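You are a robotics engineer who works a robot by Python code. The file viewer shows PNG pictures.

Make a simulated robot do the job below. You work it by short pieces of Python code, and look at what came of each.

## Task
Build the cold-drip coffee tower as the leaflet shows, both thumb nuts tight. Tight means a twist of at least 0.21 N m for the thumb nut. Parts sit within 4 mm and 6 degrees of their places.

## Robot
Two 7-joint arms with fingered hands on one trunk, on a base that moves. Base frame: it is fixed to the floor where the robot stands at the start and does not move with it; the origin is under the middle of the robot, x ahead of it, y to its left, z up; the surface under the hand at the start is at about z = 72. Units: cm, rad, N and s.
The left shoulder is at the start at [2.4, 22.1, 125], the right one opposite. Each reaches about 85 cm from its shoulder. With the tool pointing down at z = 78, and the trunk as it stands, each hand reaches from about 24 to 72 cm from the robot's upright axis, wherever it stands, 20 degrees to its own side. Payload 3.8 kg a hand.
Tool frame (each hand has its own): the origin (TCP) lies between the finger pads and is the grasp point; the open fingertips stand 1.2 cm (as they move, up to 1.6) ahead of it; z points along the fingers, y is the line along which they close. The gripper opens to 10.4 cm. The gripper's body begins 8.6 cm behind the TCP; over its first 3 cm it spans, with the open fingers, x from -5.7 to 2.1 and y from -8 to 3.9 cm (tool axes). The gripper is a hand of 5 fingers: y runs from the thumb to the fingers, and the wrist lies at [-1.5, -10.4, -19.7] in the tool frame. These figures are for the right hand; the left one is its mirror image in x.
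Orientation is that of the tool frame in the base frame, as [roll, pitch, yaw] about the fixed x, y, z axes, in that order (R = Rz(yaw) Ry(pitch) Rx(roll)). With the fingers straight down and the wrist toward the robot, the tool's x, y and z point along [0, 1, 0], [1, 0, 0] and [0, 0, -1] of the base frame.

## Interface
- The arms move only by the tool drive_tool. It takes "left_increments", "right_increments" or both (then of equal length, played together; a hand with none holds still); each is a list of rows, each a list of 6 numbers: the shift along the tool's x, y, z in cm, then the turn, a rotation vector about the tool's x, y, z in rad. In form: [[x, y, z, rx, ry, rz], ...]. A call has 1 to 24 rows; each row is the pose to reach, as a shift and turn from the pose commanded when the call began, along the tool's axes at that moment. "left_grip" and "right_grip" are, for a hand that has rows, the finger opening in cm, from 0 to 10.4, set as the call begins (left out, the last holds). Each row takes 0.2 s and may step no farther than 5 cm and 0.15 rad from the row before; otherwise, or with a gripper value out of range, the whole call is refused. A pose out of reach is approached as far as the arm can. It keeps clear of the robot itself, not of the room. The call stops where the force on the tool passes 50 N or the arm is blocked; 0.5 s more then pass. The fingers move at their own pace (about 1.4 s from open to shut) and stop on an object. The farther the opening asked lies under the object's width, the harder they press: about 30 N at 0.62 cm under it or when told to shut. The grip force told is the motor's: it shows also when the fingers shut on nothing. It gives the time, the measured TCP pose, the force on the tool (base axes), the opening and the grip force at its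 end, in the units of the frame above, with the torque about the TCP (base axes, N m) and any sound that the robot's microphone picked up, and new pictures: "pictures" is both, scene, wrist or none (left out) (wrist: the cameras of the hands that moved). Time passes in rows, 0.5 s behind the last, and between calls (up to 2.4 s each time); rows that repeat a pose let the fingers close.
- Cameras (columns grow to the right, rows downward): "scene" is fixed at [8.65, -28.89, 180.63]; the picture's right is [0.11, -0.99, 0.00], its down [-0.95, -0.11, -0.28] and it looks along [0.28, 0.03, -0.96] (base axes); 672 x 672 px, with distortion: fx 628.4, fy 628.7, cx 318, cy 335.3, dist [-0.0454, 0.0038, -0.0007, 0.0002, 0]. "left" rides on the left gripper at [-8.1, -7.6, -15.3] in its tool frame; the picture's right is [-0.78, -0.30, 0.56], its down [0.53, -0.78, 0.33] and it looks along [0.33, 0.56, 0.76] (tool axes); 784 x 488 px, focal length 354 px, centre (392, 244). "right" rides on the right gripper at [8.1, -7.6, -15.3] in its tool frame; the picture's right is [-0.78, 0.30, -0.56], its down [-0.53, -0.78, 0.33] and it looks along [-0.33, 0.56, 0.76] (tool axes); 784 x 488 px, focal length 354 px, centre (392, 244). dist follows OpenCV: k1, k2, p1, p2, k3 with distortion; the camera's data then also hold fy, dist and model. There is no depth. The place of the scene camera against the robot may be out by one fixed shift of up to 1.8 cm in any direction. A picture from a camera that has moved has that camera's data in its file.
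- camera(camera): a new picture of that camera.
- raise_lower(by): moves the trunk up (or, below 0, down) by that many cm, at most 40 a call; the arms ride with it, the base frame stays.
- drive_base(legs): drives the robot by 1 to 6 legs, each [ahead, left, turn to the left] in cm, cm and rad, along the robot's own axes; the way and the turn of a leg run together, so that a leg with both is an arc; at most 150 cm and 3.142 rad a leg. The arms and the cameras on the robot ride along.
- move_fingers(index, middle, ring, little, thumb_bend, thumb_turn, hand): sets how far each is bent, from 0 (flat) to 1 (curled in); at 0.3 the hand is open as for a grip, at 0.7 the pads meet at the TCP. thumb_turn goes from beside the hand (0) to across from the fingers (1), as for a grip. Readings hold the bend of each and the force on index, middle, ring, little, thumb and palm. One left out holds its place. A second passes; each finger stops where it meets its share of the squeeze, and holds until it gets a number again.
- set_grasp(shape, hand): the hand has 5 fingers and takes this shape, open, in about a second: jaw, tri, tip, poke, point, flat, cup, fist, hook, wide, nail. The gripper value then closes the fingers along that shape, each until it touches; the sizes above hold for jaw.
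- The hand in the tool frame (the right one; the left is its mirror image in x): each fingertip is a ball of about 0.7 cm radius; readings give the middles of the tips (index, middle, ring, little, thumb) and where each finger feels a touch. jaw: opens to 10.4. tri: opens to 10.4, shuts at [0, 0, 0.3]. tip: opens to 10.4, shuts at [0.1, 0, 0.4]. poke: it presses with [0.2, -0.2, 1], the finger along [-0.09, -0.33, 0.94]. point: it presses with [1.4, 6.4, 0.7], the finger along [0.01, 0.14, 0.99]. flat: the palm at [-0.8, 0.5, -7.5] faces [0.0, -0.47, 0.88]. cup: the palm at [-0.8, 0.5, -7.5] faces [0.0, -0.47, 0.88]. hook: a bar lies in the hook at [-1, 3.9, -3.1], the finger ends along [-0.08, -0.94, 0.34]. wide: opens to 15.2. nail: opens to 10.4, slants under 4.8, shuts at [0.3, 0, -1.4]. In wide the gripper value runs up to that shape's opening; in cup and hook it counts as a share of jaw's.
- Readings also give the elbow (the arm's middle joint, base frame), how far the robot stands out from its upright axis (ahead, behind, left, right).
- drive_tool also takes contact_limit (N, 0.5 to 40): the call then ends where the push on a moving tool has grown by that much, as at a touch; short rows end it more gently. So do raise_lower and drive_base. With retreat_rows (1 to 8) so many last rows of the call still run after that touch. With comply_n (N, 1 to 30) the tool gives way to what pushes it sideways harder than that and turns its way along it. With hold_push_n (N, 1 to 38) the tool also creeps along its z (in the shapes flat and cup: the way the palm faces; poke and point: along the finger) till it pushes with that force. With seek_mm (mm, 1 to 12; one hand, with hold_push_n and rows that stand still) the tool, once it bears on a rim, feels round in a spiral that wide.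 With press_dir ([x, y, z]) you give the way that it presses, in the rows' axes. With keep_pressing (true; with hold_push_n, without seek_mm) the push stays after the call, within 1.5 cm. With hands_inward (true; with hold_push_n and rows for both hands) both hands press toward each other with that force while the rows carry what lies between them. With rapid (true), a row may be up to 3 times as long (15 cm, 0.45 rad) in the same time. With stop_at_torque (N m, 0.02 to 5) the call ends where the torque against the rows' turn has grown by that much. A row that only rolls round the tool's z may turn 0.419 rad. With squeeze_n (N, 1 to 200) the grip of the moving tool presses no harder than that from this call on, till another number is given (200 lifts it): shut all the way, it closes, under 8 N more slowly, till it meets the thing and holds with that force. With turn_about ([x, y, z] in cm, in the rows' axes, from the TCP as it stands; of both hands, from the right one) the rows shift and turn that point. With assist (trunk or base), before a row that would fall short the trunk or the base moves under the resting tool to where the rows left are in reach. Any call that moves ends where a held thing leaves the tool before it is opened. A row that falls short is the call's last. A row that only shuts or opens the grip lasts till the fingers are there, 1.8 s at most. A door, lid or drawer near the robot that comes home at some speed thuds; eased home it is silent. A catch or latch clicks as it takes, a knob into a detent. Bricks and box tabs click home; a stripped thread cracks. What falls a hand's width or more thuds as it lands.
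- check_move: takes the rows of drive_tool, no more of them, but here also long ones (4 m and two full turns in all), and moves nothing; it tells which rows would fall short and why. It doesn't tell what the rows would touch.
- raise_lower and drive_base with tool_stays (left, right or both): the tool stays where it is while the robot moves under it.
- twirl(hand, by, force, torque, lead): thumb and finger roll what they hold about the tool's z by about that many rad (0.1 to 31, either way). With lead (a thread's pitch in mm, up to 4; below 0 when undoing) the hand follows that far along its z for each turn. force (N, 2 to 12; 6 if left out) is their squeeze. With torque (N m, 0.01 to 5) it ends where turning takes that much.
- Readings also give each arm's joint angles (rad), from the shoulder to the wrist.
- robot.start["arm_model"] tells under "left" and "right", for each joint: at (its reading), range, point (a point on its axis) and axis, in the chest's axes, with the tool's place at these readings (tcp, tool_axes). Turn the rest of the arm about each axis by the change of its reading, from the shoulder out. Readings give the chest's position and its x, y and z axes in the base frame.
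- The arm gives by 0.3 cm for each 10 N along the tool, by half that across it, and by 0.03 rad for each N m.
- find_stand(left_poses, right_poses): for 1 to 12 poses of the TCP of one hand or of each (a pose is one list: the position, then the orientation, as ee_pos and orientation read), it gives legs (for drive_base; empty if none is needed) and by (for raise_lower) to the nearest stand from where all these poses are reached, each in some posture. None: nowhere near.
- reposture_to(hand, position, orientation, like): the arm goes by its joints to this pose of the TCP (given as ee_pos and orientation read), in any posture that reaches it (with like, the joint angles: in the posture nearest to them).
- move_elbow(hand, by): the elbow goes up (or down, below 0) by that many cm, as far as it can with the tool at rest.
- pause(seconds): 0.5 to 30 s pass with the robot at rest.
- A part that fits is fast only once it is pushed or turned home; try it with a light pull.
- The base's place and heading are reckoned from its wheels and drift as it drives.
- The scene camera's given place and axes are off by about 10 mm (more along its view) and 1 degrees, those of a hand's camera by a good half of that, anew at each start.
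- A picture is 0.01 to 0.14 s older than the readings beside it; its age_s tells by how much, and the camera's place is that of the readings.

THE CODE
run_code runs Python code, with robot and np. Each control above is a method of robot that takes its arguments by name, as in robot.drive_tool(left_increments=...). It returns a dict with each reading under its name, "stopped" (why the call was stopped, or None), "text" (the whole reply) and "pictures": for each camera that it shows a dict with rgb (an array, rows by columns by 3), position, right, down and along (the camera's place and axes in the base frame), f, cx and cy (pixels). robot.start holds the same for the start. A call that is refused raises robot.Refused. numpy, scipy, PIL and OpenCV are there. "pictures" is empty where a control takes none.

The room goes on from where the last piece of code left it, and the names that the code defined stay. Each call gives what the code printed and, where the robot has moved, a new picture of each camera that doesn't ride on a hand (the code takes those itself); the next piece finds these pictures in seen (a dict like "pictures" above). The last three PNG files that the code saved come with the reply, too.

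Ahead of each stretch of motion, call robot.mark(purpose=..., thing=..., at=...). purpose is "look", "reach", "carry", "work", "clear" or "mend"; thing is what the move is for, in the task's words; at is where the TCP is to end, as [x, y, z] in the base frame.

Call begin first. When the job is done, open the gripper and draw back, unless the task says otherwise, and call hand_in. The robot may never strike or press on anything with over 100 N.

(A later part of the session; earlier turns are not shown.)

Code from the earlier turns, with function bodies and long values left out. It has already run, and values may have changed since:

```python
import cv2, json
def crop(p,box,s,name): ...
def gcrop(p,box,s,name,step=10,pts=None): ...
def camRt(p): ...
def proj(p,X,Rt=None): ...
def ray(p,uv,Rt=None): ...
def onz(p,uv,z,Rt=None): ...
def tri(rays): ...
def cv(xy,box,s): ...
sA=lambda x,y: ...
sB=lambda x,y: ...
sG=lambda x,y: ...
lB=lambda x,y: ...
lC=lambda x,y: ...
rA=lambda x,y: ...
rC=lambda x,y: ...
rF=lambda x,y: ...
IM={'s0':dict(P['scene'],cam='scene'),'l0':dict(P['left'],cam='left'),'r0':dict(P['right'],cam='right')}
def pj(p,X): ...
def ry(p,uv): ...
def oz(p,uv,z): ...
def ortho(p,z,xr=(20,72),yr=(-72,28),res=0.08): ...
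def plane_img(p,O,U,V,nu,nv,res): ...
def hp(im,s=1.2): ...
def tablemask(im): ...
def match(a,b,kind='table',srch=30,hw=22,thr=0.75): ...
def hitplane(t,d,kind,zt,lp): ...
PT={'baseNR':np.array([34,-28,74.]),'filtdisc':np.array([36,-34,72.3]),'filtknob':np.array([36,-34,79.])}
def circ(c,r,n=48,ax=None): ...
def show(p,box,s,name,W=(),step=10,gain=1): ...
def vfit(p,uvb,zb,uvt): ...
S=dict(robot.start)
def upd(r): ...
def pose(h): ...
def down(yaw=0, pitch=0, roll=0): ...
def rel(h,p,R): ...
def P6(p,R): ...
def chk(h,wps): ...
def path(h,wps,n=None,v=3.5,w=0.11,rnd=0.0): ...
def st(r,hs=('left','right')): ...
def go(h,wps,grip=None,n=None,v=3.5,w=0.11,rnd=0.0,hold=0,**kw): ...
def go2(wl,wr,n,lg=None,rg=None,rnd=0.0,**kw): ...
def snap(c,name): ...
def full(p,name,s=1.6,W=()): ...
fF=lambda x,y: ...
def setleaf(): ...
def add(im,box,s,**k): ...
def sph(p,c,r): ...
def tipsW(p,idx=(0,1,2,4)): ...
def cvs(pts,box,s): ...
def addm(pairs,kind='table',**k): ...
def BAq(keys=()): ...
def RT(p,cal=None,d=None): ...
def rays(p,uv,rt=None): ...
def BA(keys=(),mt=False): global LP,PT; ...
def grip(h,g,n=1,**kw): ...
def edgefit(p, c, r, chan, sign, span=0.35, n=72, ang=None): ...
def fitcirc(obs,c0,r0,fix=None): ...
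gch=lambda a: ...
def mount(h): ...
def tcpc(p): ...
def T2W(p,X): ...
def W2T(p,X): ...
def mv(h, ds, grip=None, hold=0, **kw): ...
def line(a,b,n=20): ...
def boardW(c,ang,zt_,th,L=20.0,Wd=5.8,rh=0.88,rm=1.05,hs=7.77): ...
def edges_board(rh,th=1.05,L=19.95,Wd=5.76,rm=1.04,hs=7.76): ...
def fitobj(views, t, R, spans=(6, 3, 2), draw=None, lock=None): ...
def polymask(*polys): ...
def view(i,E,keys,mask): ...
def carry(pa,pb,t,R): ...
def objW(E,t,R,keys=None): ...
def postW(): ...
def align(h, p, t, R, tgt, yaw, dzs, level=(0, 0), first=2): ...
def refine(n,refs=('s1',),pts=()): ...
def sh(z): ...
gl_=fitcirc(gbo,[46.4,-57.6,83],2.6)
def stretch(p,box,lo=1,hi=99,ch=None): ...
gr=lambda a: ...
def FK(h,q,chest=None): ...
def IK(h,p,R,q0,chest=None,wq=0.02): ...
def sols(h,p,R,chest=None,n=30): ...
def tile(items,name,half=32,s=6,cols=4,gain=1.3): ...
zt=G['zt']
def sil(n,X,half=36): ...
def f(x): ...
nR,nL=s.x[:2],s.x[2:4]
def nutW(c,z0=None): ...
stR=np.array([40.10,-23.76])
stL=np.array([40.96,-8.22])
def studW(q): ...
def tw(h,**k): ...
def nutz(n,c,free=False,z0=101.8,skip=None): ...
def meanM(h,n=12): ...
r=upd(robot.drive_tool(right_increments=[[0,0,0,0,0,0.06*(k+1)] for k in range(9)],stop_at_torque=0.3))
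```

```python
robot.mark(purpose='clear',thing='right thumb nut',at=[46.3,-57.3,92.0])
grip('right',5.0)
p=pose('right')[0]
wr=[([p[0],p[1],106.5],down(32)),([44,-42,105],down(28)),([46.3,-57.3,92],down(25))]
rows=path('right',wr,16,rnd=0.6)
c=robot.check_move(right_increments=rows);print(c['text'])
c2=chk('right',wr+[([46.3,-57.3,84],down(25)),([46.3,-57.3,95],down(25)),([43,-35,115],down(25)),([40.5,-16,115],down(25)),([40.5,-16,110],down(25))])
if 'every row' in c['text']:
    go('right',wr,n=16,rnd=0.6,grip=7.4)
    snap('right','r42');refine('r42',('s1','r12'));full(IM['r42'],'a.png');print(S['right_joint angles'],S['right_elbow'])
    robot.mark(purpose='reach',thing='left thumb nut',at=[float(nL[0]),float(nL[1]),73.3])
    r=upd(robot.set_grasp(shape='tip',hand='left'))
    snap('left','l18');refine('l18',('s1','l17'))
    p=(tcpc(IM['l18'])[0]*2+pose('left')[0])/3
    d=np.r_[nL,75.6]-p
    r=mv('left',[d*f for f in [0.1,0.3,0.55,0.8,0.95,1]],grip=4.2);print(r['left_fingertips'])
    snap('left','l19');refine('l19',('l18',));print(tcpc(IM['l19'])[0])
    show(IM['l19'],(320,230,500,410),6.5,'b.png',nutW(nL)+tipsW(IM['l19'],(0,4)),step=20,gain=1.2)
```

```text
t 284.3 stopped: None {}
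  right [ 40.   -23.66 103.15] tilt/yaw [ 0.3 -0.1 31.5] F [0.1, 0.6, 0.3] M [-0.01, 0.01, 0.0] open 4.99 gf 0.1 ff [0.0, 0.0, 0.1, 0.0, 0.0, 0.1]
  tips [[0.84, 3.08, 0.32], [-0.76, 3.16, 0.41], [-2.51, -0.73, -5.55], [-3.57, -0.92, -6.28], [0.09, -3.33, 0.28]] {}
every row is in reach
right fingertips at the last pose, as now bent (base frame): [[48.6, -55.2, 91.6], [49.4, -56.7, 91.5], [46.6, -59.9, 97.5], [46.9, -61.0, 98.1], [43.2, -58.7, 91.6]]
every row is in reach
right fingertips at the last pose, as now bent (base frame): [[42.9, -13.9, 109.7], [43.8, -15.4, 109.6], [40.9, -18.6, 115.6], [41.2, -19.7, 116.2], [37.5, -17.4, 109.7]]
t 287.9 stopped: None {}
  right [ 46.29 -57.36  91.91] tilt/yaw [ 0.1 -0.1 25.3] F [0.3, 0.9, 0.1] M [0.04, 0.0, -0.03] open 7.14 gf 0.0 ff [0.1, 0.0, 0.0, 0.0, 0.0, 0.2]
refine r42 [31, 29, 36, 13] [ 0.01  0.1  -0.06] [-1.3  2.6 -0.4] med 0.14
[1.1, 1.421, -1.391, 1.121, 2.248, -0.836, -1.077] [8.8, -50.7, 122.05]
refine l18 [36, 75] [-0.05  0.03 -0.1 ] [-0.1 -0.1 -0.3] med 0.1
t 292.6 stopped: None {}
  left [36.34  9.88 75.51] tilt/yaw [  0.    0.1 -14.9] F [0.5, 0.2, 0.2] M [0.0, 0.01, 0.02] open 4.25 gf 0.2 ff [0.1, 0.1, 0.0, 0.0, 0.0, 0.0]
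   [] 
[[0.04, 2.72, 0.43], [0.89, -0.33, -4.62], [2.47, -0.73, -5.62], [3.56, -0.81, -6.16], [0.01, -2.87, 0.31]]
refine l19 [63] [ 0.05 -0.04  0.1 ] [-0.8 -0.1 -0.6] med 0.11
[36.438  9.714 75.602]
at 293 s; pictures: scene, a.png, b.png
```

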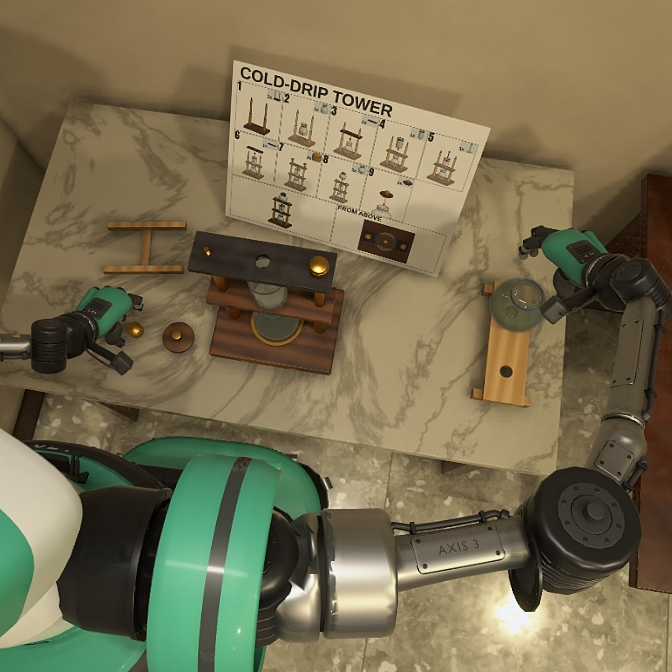

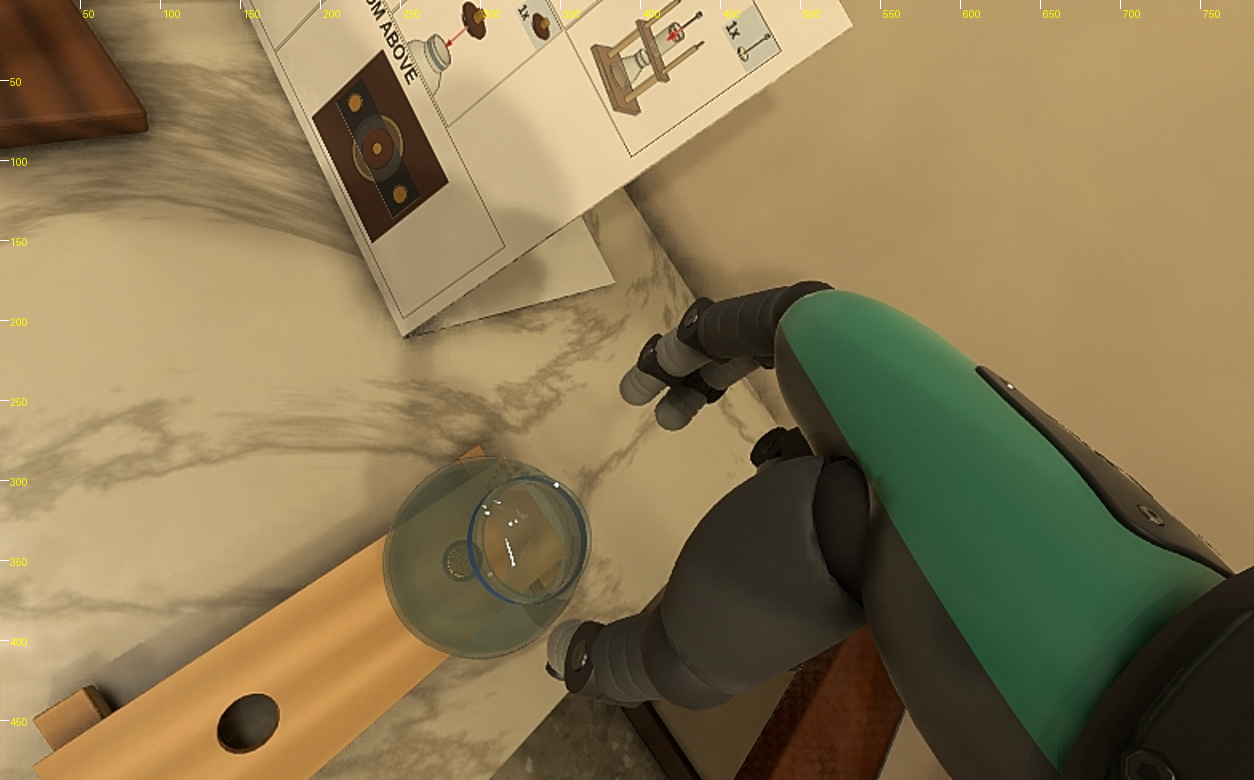

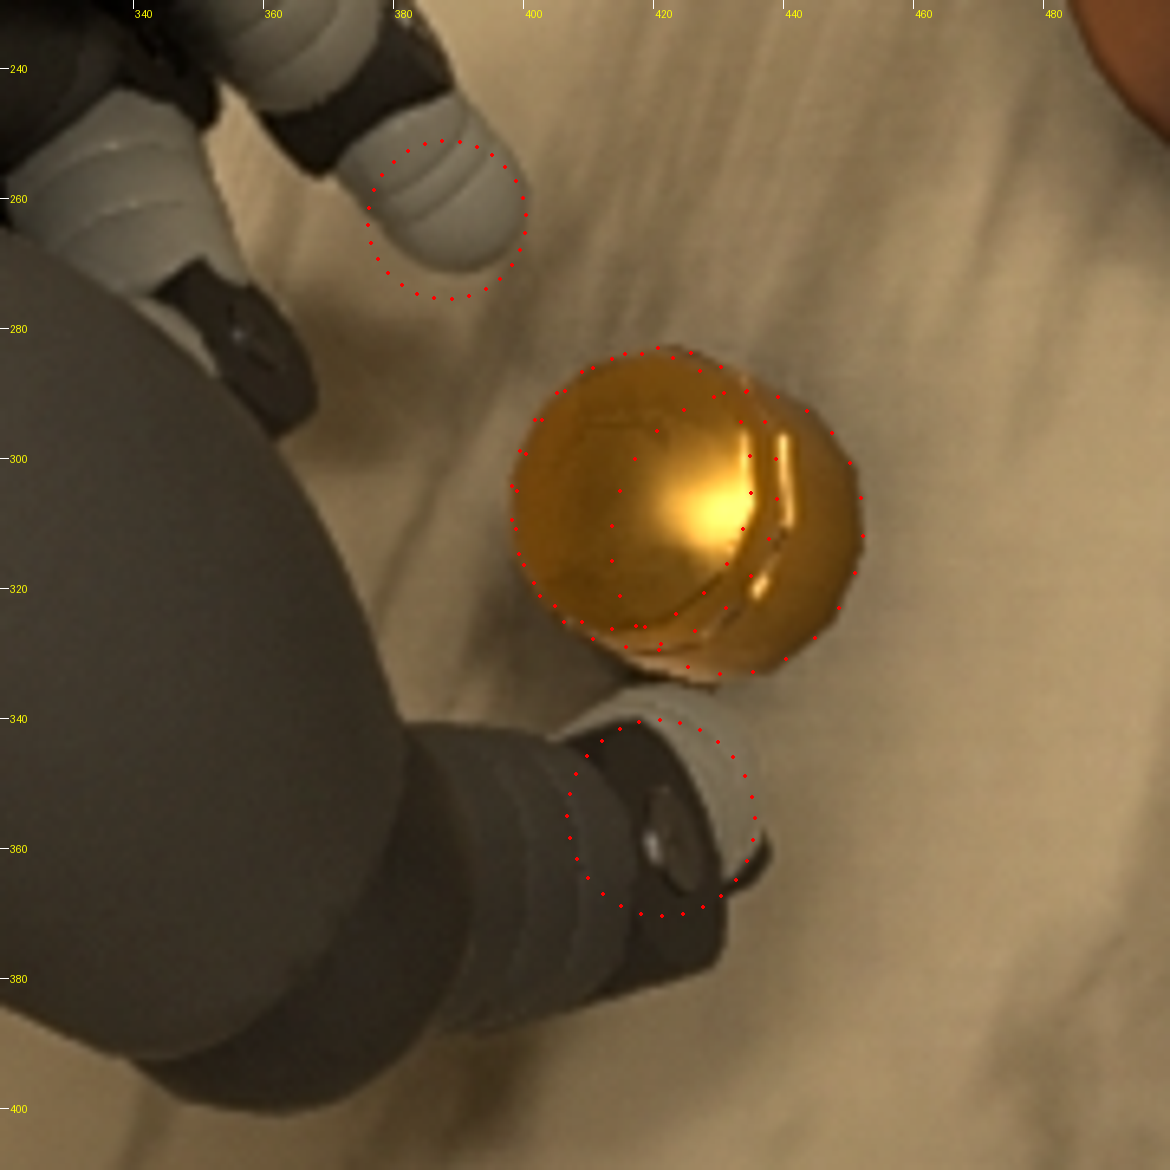

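```python
r=mv('left',[[0.1,0.0,-z] for z in [0.6,1.3,1.9,2.15,2.28]],contact_limit=4)
if not r['stopped']:
    r=grip('left',0,n=3,squeeze_n=10)
    snap('left','l20');refine('l20',('l18','l19'));print(tcpc(IM['l20'])[0])
    show(IM['l20'],(330,240,470,380),6,'b.png',nutW(nL),step=20,gain=1.2)
    wl=[([36.5,9.7,80],down(-15)),([38,6,106.8],down(-15)),([41.0,-8.25,106.8],down(-15)),([41.0,-8.25,105.3],down(-15))]
    c=chk('left',wl+[([41.0,-8.25,103],down(-15)),([41.0,-8.25,103],down(0)),([41.0,-8.25,103],down(-45))])
    if 'every row' in c['text'] and r['left_finger forces'][4]>5:
        robot.mark(purpose='carry',thing='left thumb nut',at=[40.96,-8.22,103.45])
        go('left',wl,n=20,rnd=0.6)
        snap('left','l21');refine('l21',('s8','l8'));print(tcpc(IM['l21'])[0],S['left_joint angles'],S['left_elbow'])
        nT=[W2T(IM['l20'],w) for w in nutW(nL)]
        def studW(q): return [circ([*q,102.68],0.39,16),circ([*q,101.55],0.39,16)]
        show(IM['l21'],(340,240,480,380),8,'a.png',[T2W(IM['l21'],w) for w in nT]+studW(stL),step=20,gain=1.4)
```

```text
t 294.0 stopped: None {}
  left [36.62  9.88 73.31] tilt/yaw [  0.   -0.  -14.9] F [0.0, 0.0, 0.1] M [-0.01, 0.0, 0.02] open 4.17 gf 0.1 ff [0.0, 0.0, 0.0, 0.0, 0.1, 0.1]
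   [] 
t 295.9 stopped: None {}
  left [36.58  9.9  73.3 ] tilt/yaw [  0.   -0.  -14.9] F [0.0, -0.3, -0.2] M [0.03, 0.0, -0.01] open 2.35 gf 10.3 ff [8.8, 0.1, 0.0, 0.0, 8.8, 0.0]
  tips [[0.05, 1.8, 0.42], [0.87, -0.27, -5.52], [2.51, -0.76, -6.24], [3.65, -0.83, -6.89], [-0.04, -1.93, 0.31]] {'left_touch': [[-0.09, 1.42, 0.39], None, None, None, [-0.02, -1.4, 0.28]]}
refine l20 [52, 63] [ 0.11 -0.02  0.2 ] [-0.2  0.4 -1.5] med 0.13
[36.566  9.837 73.445]
every row is in reach
left fingertips at the last pose, as now bent (base frame): [[42.3, -9.6, 102.6], [41.4, -7.5, 108.5], [42.3, -6.0, 109.2], [43.0, -5.2, 109.8], [39.7, -7.0, 102.7]]
t 300.5 stopped: None {}
  left [ 41.08  -8.37 105.23] tilt/yaw [  0.    0.1 -14.9] F [0.1, 0.6, -1.8] M [-0.03, -0.02, 0.02] open 2.31 gf 10.0 ff [8.4, 0.0, 0.1, 0.1, 8.3, 0.0]
refine l21 [27, 45, 7, 49] [-0.04  0.09  0.  ] [-0.2  0.5  1.2] med 0.08
[ 41.099  -8.407 105.213] [1.473, 0.323, -1.459, 1.976, 0.841, -1.546, 1.349] [30.99, 28.29, 121.55]
at 300 s; pictures: scene, b.png, a.png
```

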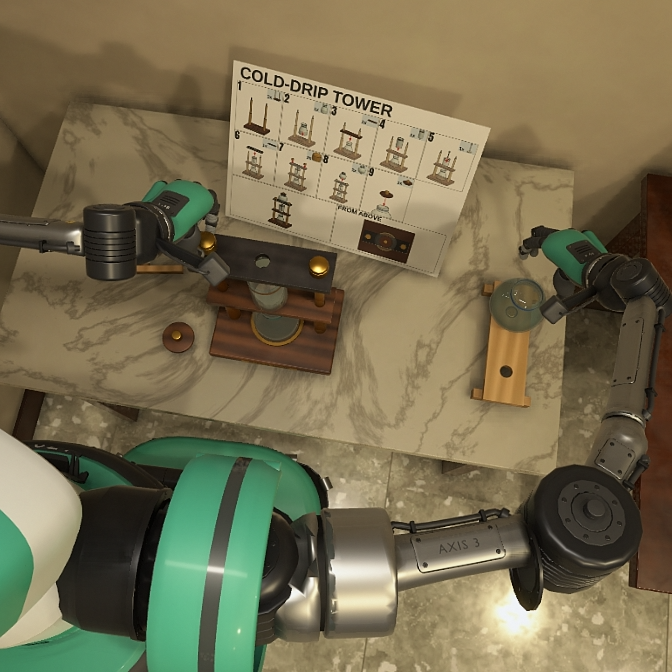

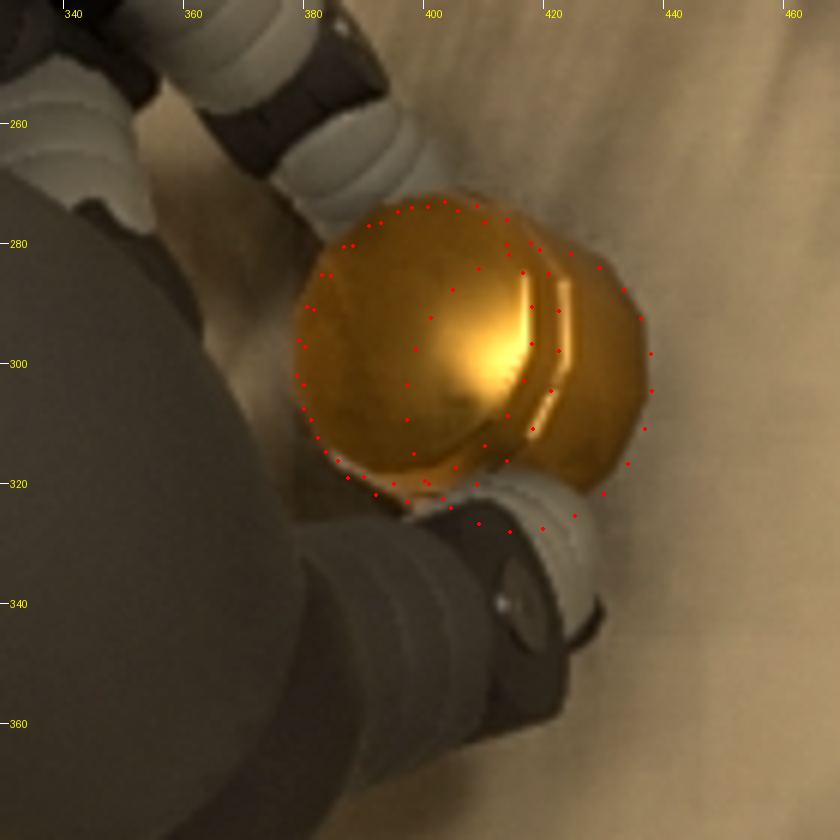

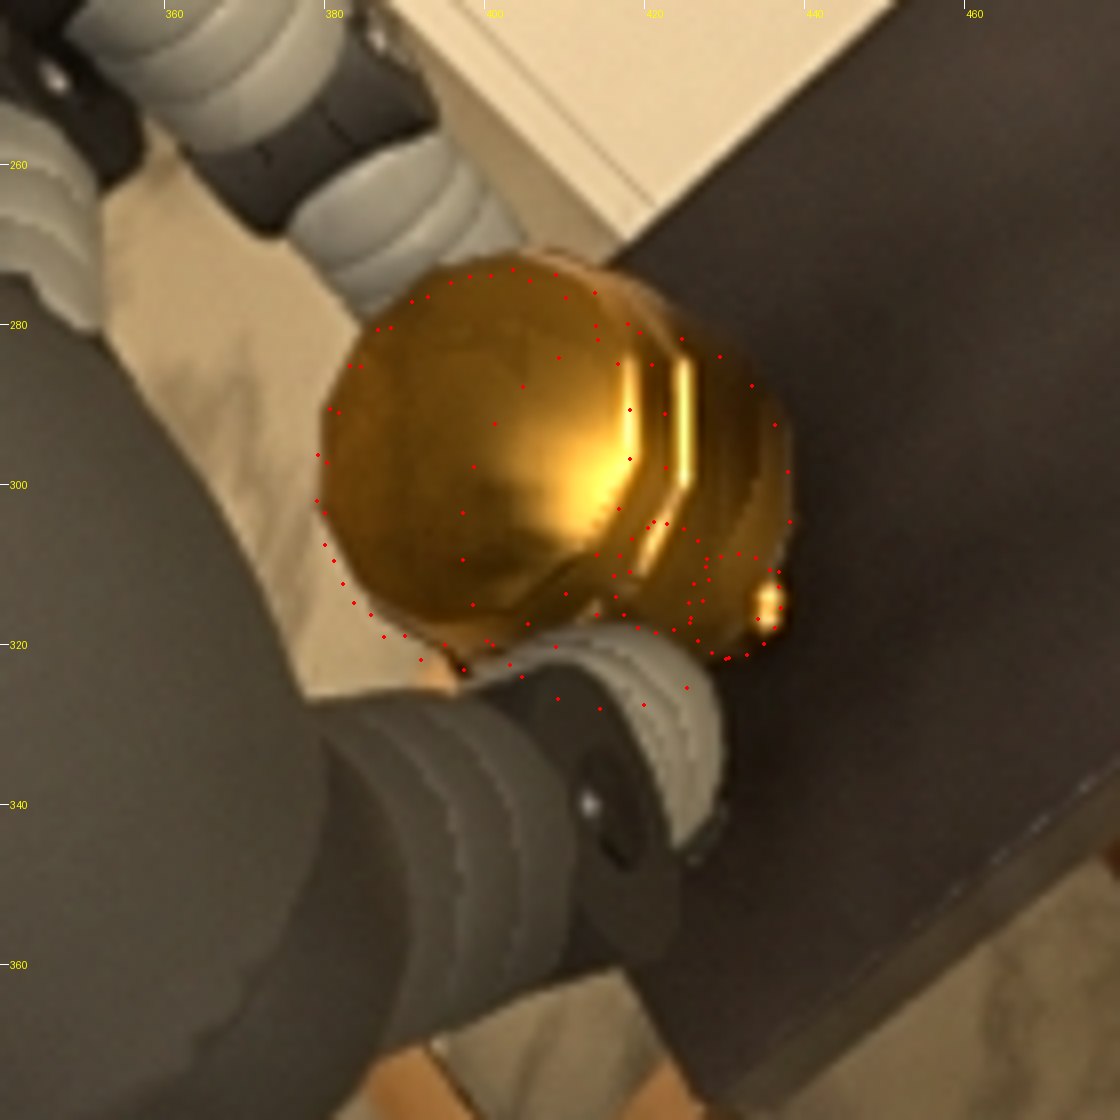

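```python
nb=T2W(IM['l21'],W2T(IM['l20'],[*nL,zt]));nb2=oz(IM['l21'],pj(IM['l21'],nb)[0]+[0.4,-2.2],nb[2]);print(nb,nb2,W2T(IM['l21'],nb2))
d=stL-nb2[:2];print(d)
r=mv('left',[[*(d*min(1,z/0.45)),-z] for z in [0.22,0.45,0.65,0.85,1.05,1.25,1.45,1.65,1.85,2.05,2.25]],contact_limit=2.5)
snap('left','l22');refine('l22',('s8','l21'));print(tcpc(IM['l22'])[0],T2W(IM['l22'],W2T(IM['l21'],nb2)))
show(IM['l22'],(340,240,480,380),8,'a.png',nutW(stL,102.02),step=20,gain=1.4)
```

```text
[ 41.069  -8.501 103.635] [ 41.149  -8.596 103.635] [-0.167  0.101  1.579]
[-0.189  0.376]
t 303.2 stopped: stopped in row 11 (left hand): the force on the tool changed by as much as was asked; the commanded pose now lies on the row's line, as far along as the tool got {}
  left [ 40.95  -7.96 103.48] tilt/yaw [  0.   -0.  -14.9] F [0.7, 1.5, 0.0] M [-0.02, -0.01, -0.03] open 2.25 gf 10.1 ff [8.9, 0.0, 0.1, 0.0, 8.6, 0.0]
   ["stopped in row 11 (left hand): the force on the tool changed by as much as was asked; the commanded pose now lies on the row's line, as far along as the tool got"] 
refine l22 [29, 41, 44, 42] [ 0.13 -0.11 -0.01] [-0.9 -0.7 -1. ] med 0.09
[ 40.976  -8.013 103.56 ] [ 41.024  -8.201 101.986]
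at 303 s; pictures: scene, a.png
```

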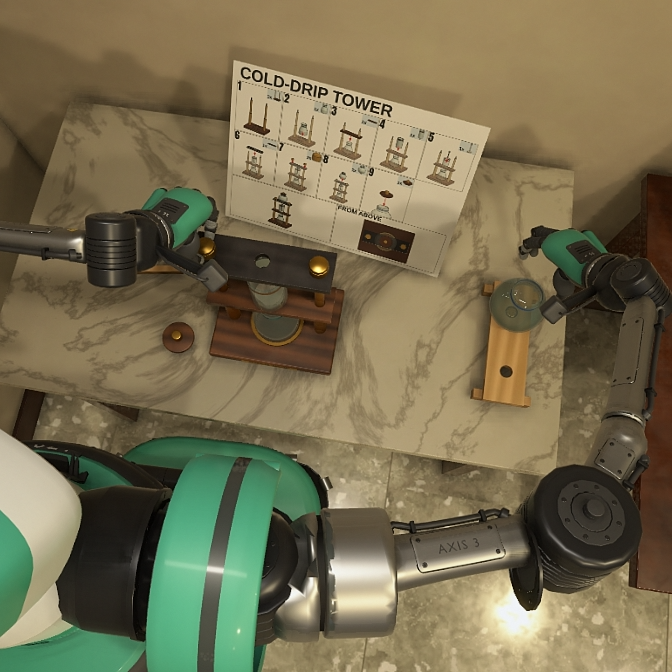

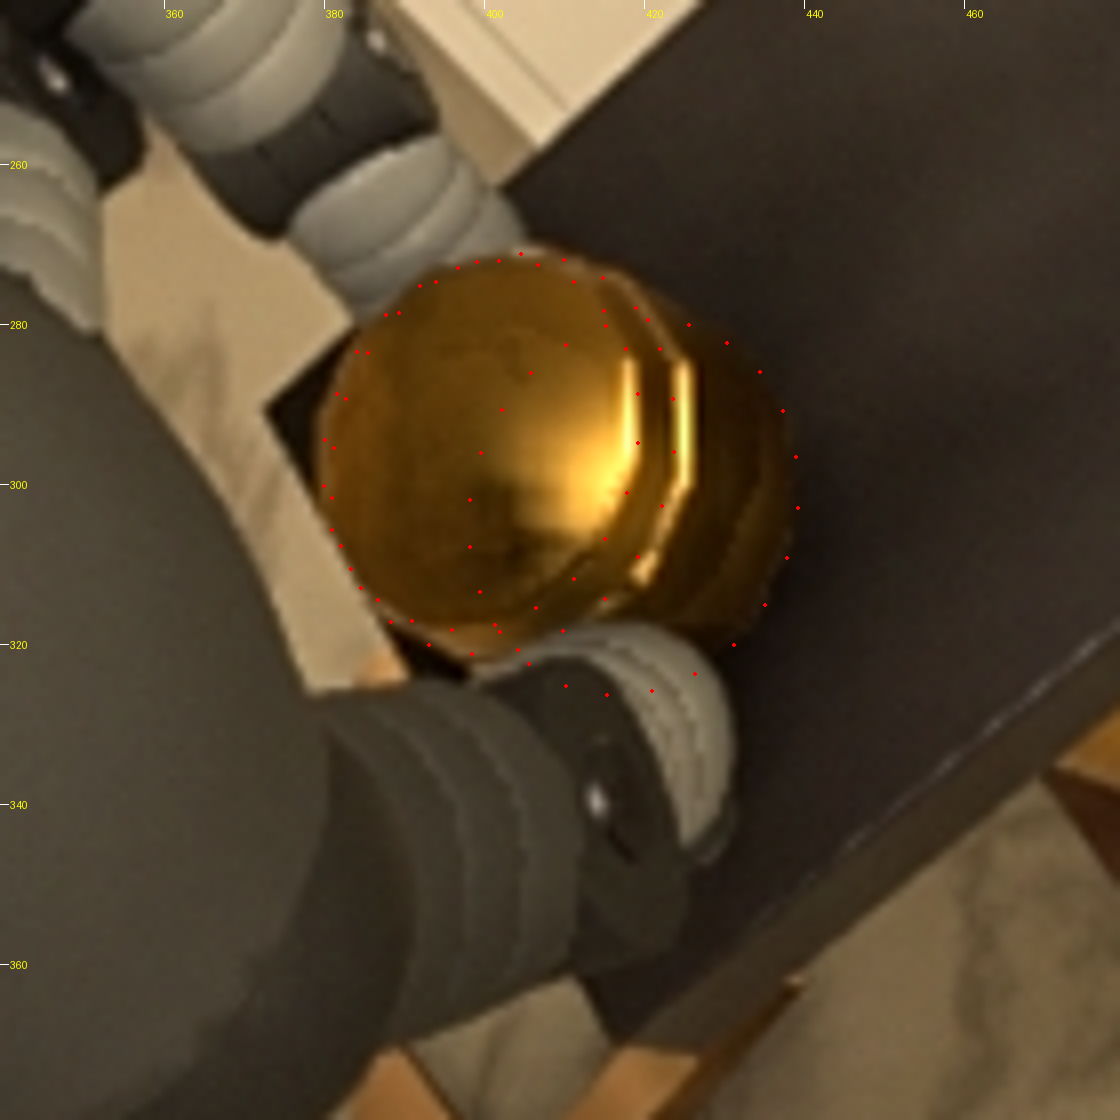

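```python
robot.mark(purpose='work',thing='left thumb nut',at=[40.96,-8.2,103.05])
r=tw('left',by=16,force=8,lead=2.0)
snap('left','l23');refine('l23',('s8','l21'));print(tcpc(IM['l23'])[0])
show(IM['l23'],(340,240,480,380),8,'a.png',nutW(stL,101.55),step=20,gain=1.4)
```

```text
t 350.9 stopped: None {}
  left [ 40.8   -8.07 102.95] tilt/yaw [  0.    0.1 -14.9] F [-0.1, 0.1, -0.3] M [-0.05, 0.0, -0.02] open 3.04 gf 0.1 ff [0.1, 0.1, 0.1, 0.0, 0.0, 0.0]
   ['fingers rolled: 15.987', 'strokes: 24'] {'fingers rolled': 15.987, 'strokes': 24} [[0.0, 2.34, 0.41], [0.87, -0.33, -5.18], [2.52, -0.58, -5.92], [3.76, -0.6, -6.5], [0.04, -2.41, 0.39]]
refine l23 [25, 51, 42, 52] [ 0.11 -0.1  -0.  ] [-1.  -1.2 -1.9] med 0.09
[ 40.902  -8.043 103.048]
at 351 s; pictures: scene, a.png
```

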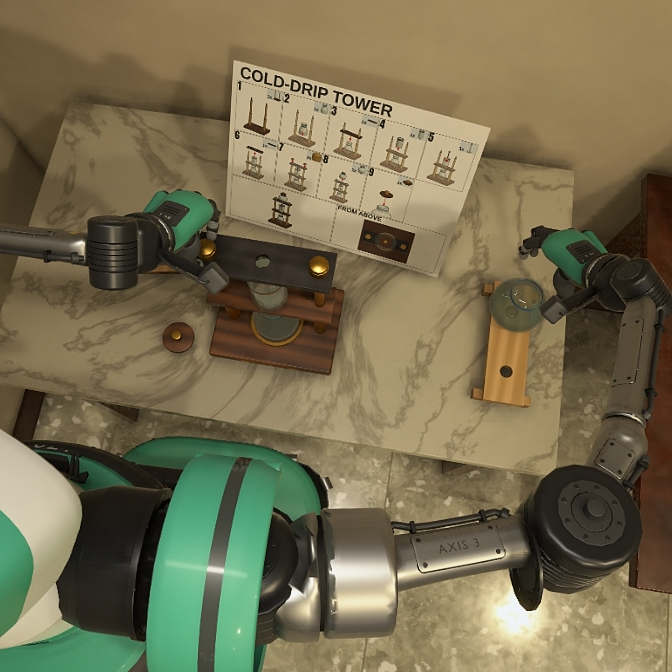

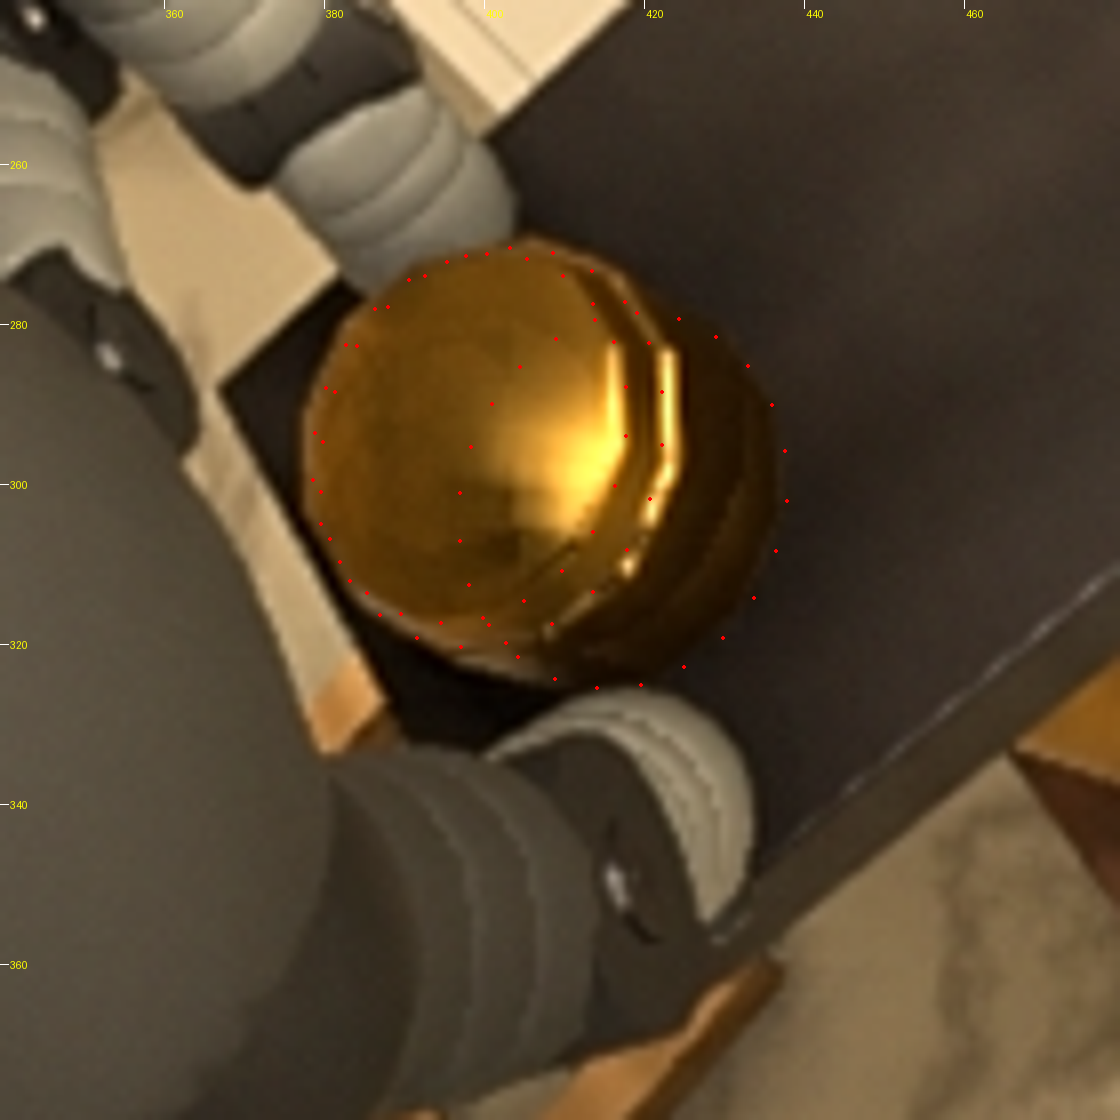

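```python
r=tw('left',by=4.5,force=10,torque=0.05,lead=0.8)
snap('left','l24');refine('l24',('s8','l21'));print(tcpc(IM['l24'])[0])
show(IM['l24'],(340,240,480,380),8,'a.png',nutW(stL,101.55),step=20,gain=1.4)
```

```text
t 360.2 stopped: the twist at the wrist rose to the torque asked for {}
  left [ 40.86  -8.05 103.03] tilt/yaw [  0.    0.1 -14.9] F [-0.4, -0.1, 0.0] M [0.01, 0.04, 0.01] open 2.72 gf 0.0 ff [0.1, 0.0, 0.1, 0.0, 0.1, 0.1]
   ['fingers rolled: 1.815', 'strokes: 3', 'stopped: the twist at the wrist rose to the torque asked for'] {'left_mean force': [0.98, 0.21, 0.17], 'right_mean force': [0.0, -0.02, 0.04], 'fingers rolled': 1.815, 'strokes': 3} [[-0.61, 2.09, 0.44], [0.94, -0.35, -5.08], [2.47, -0.62, -5.86], [3.64, -0.74, -6.46], [0.71, -2.15, 0.31]]
refine l24 [29, 49, 43, 50] [ 0.09 -0.09 -0.01] [-1.1 -1.6 -1.9] med 0.09
[ 40.9    -8.065 102.989]
at 360 s; pictures: scene, a.png
```

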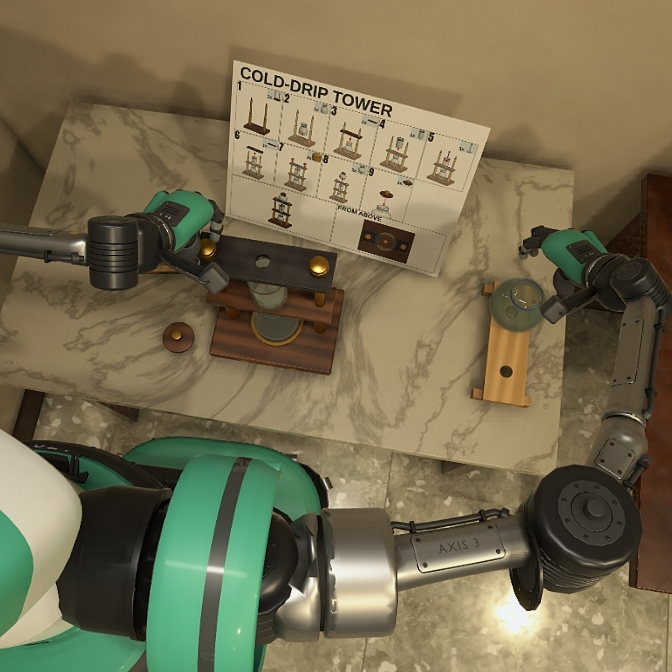

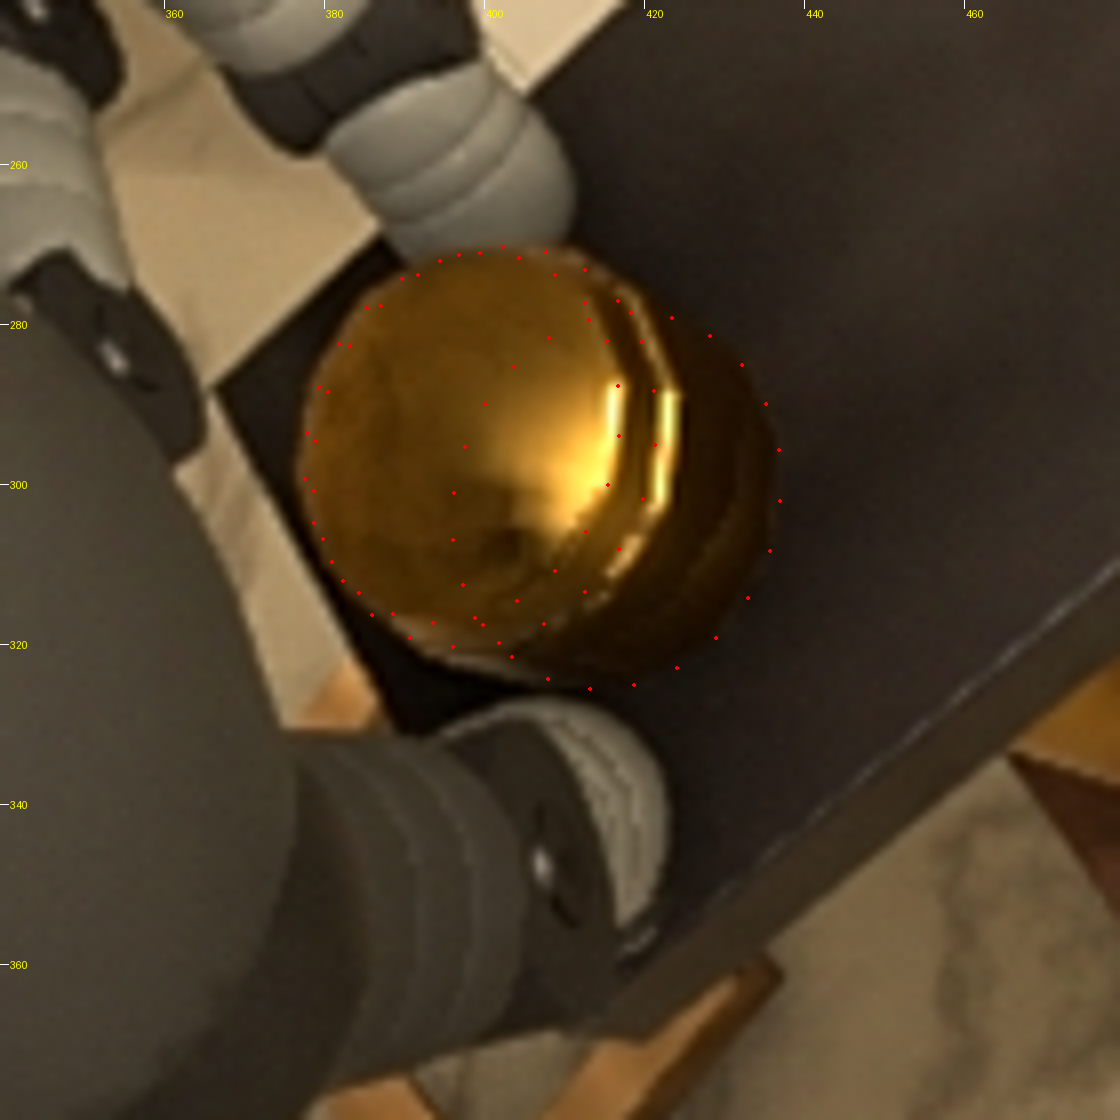

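```python
r=mv('left',[[0,0,0.2],[0,0,0.7],[0.03,-0.08,1.5,0,0,0.06],[0.06,-0.15,2.1,0,0,0.13],[0.06,-0.15,2.3,0,0,0.17]],grip=4.5)
r=upd(robot.set_grasp(shape='tri',hand='left'))
c=chk('left',[([40.96,-8.22,103.2],down(2)),([40.96,-8.22,103.2],down(-25)),([40.96,-8.22,103.2],down(-55))])
r=go('left',[([40.96,-8.2,103.25],down(2))],n=5,grip=4.2)
snap('left','l25');refine('l25',('s8','l21'));print(tcpc(IM['l25'])[0],S['left_joint angles'],W2T(IM['l25'],[*stL,102.8]))
show(IM['l25'],(330,230,480,380),7,'a.png',nutW(stL,101.55),step=20,gain=1.4)
```

```text
t 361.5 stopped: None {}
  left [ 41.02  -8.21 105.38] tilt/yaw [-0.3  0.1 -5.4] F [0.0, -0.2, 0.7] M [0.01, 0.02, -0.03] open 4.2 gf 0.1 ff [0.0, 0.0, 0.0, 0.1, 0.0, 0.0]
   [] 
every row is in reach
left fingertips at the last pose, as now bent (base frame): [[43.4, -13.3, 102.9], [44.9, -12.3, 102.8], [42.5, -6.1, 108.7], [43.4, -5.3, 109.4], [37.5, -3.3, 103.0]]
t 364.1 stopped: None {}
  left [ 40.9   -8.18 103.27] tilt/yaw [ 0.  -0.   2.1] F [0.4, 1.1, -0.5] M [0.02, 0.0, -0.01] open 4.3 gf 0.1 ff [0.1, 0.0, 0.0, 0.1, 0.1, 0.0]
refine l25 [5, 52, 10, 47] [ 0.03 -0.04 -0.1 ] [ 0.9 -0.1 -1.2] med 0.09
[ 40.933  -8.185 103.205] [1.426, 0.227, -1.482, 1.92, 0.763, -1.738, 1.621] [-0.036  0.026  0.405]
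at 364 s; pictures: scene, a.png
```

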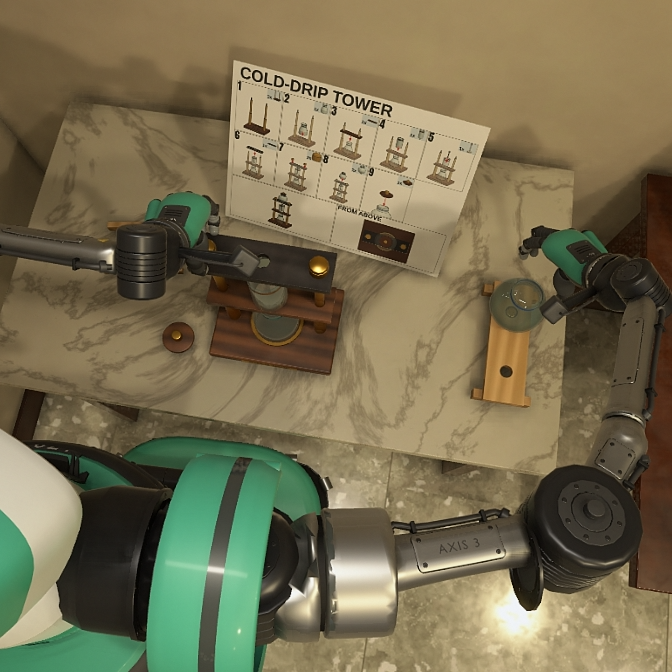

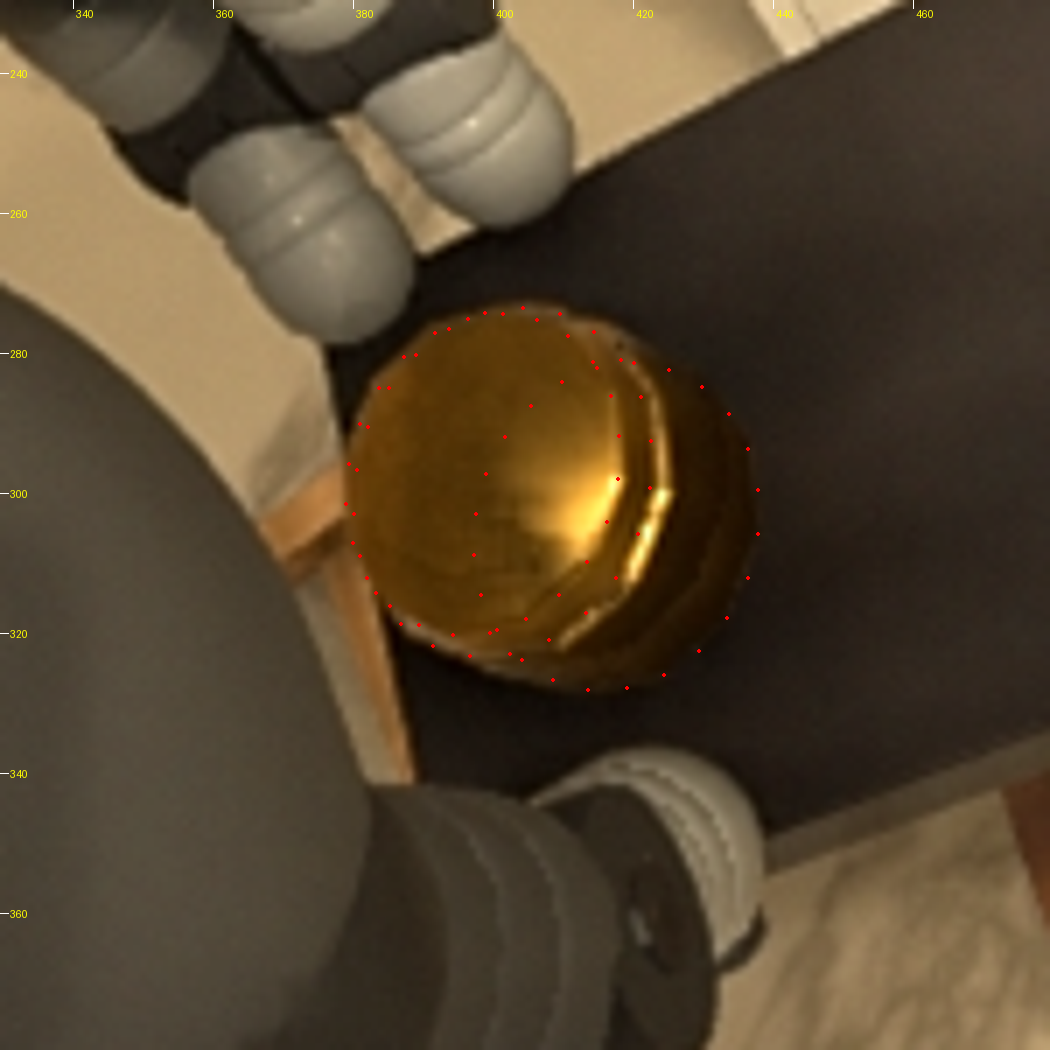

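```python
grip('left',0,n=3,squeeze_n=200)
snap('left','l26')
r=upd(robot.drive_tool(left_increments=[[0,0,0,0,0,0.06*(k+1)] for k in range(16)],stop_at_torque=0.3));st(r,['left']);print(r['left_fingertips'],r.get('left_touch'),S['left_joint angles'])
snap('left','l27')
show(IM['l26'],(340,240,460,370),6,'a.png',step=20,gain=1.4);show(IM['l27'],(340,240,460,370),6,'b.png',step=20,gain=1.4)
```

```text
t 365.9 stopped: None {}
  left [ 40.79  -8.28 103.07] tilt/yaw [-0.1  0.1  2. ] F [-1.2, 1.4, -0.4] M [0.02, -0.02, 0.03] open 1.78 gf 20.6 ff [11.8, 9.6, 0.1, 0.0, 22.4, 0.1]
  tips [[-0.89, 1.61, 0.37], [0.93, 1.49, 0.36], [2.48, -0.67, -6.21], [3.61, -0.82, -6.68], [0.06, -1.81, 0.17]] {'left_touch': [[-0.82, 1.22, 0.46], [0.58, 1.23, 0.53], None, None, [0.03, -1.26, 0.25]]}
t 370.6 stopped: stopped in row 13 (left hand): the torque grew by the amount asked; the commanded pose is now the measured one {}
  left [ 40.84  -8.09 103.13] tilt/yaw [  0.   -0.2 -39.6] F [0.9, -0.4, 0.1] M [-0.01, -0.1, 0.32] open 1.76 gf 30.4 ff [14.8, 17.9, 0.0, 0.1, 28.1, 0.2]
[[-0.72, 1.79, 0.38], [1.15, 1.52, 0.2], [2.39, -0.4, -6.53], [3.68, -0.59, -7.01], [0.13, -1.69, 0.14]] [[-0.48, 1.36, 0.39], [0.77, 1.05, 0.58], None, None, [0.22, -1.23, 0.12]] [1.44, 0.457, -1.475, 2.002, 0.935, -1.225, 0.906]
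at 371 s; pictures: scene, a.png, b.png
```

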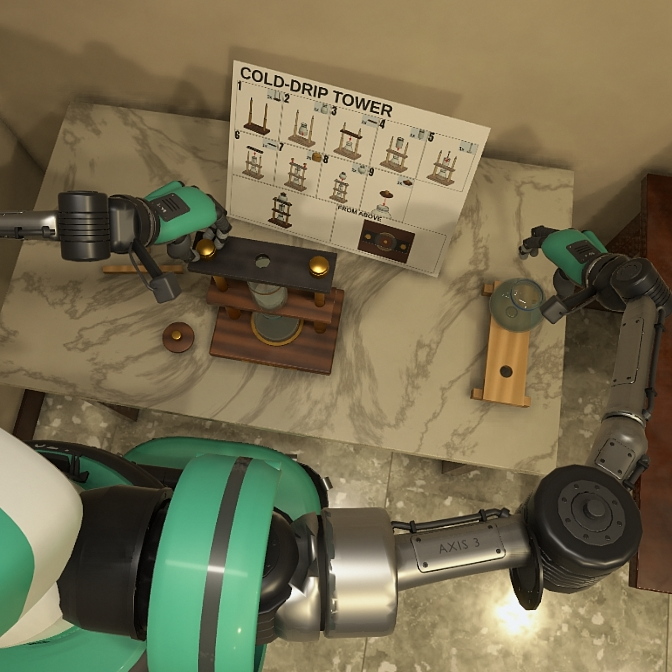

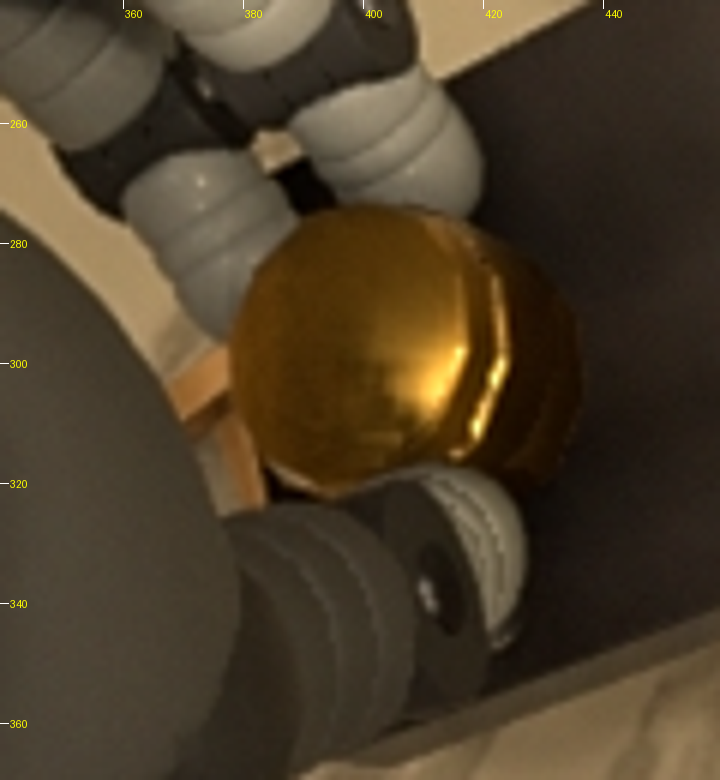

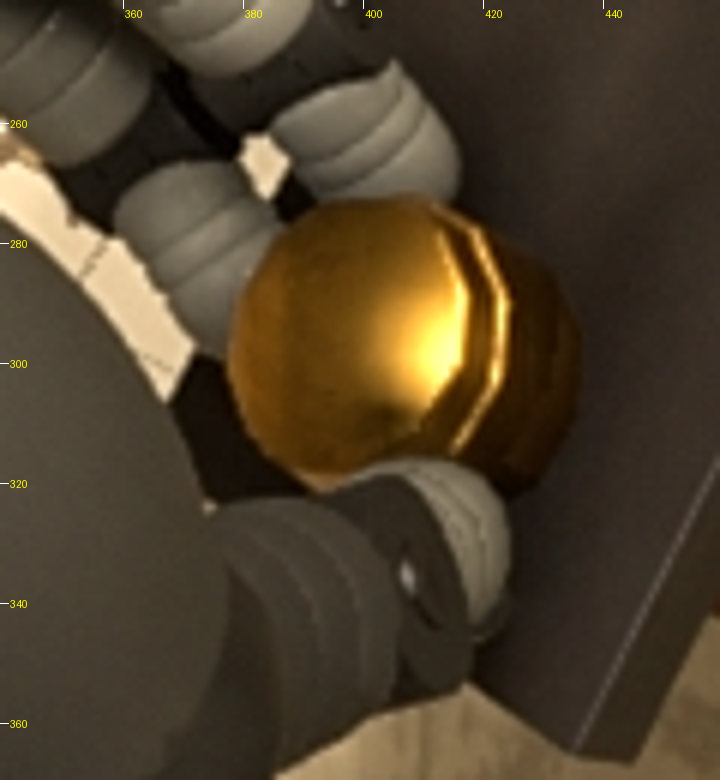

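```python
robot.mark(purpose='clear',thing='left thumb nut',at=[35.9,1.6,81.0])
grip('left',4.6)
p=pose('left')[0]
wl=[([p[0],p[1],106.5],down(-39)),([37,3.5,106],down(-25)),([36,2.5,95],down(-20)),([35.9,1.6,80.5],down(-20))]
rows=path('left',wl,18,rnd=0.5)
c=robot.check_move(left_increments=rows);print(c['text'])
if 'every row' in c['text']:
    go('left',wl,n=18,rnd=0.5)
    snap('left','l28');refine('l28',('s1','l17'));print(tcpc(IM['l28'])[0],S['left_joint angles'])
lk=PT['lidknob'];print(lk)
lidW=[circ([*lk[:2],lk[2]],0.85,16),circ([*lk[:2],73.5],0.85,16),circ([*lk[:2],73.5],2.75,32),circ([*lk[:2],73.0],2.75,32)]
tile([(n,[*lk[:2],73.5],lidW) for n in ['l28','l17','l12','l13','r31','l5']],'a.png',half=64,s=4,cols=3)
snap('right','r43');refine('r43',('s1','r12'))
show(IM['r43'],(225,270,385,430),7,'b.png',[circ(gl_[0][:3],gl_[0][3])],step=20,gain=1.4)
```

```text
t 372.3 stopped: None {}
  left [ 40.86  -8.11 103.14] tilt/yaw [ -0.2  -0.1 -40.3] F [0.4, 0.2, 0.1] M [-0.02, 0.0, 0.01] open 4.7 gf 0.1 ff [0.0, 0.0, 0.1, 0.0, 0.0, 0.1]
  tips [[-0.89, 2.96, 0.41], [0.86, 2.94, 0.42], [2.54, -0.57, -5.68], [3.63, -0.84, -6.31], [-0.02, -3.13, 0.23]] {}
every row is in reach
left fingertips at the last pose, as now bent (base frame): [[38.4, -0.2, 80.2], [39.0, 1.5, 80.2], [36.2, 4.2, 86.3], [36.4, 5.4, 86.9], [33.0, 2.7, 80.3]]
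t 376.3 stopped: None {}
  left [35.95  1.71 80.57] tilt/yaw [ -0.1   0.1 -20. ] F [0.5, 0.1, 0.9] M [0.0, 0.03, 0.03] open 4.7 gf 0.0 ff [0.0, 0.1, 0.0, 0.0, 0.0, 0.0]
refine l28 [19, 4, 12] [ 0.01 -0.03  0.02] [-0.8 -0.5 -1.3] med 0.24
[35.873  1.67  80.653] [1.025, 0.658, -1.78, 2.025, 0.213, -1.119, 1.408]
[35.885  1.573 74.654]
refine r43 [32, 29, 35, 13] [ 0.03  0.11 -0.  ] [-1.1  1.  -0.5] med 0.15
at 376 s; pictures: scene, a.png, b.png
```

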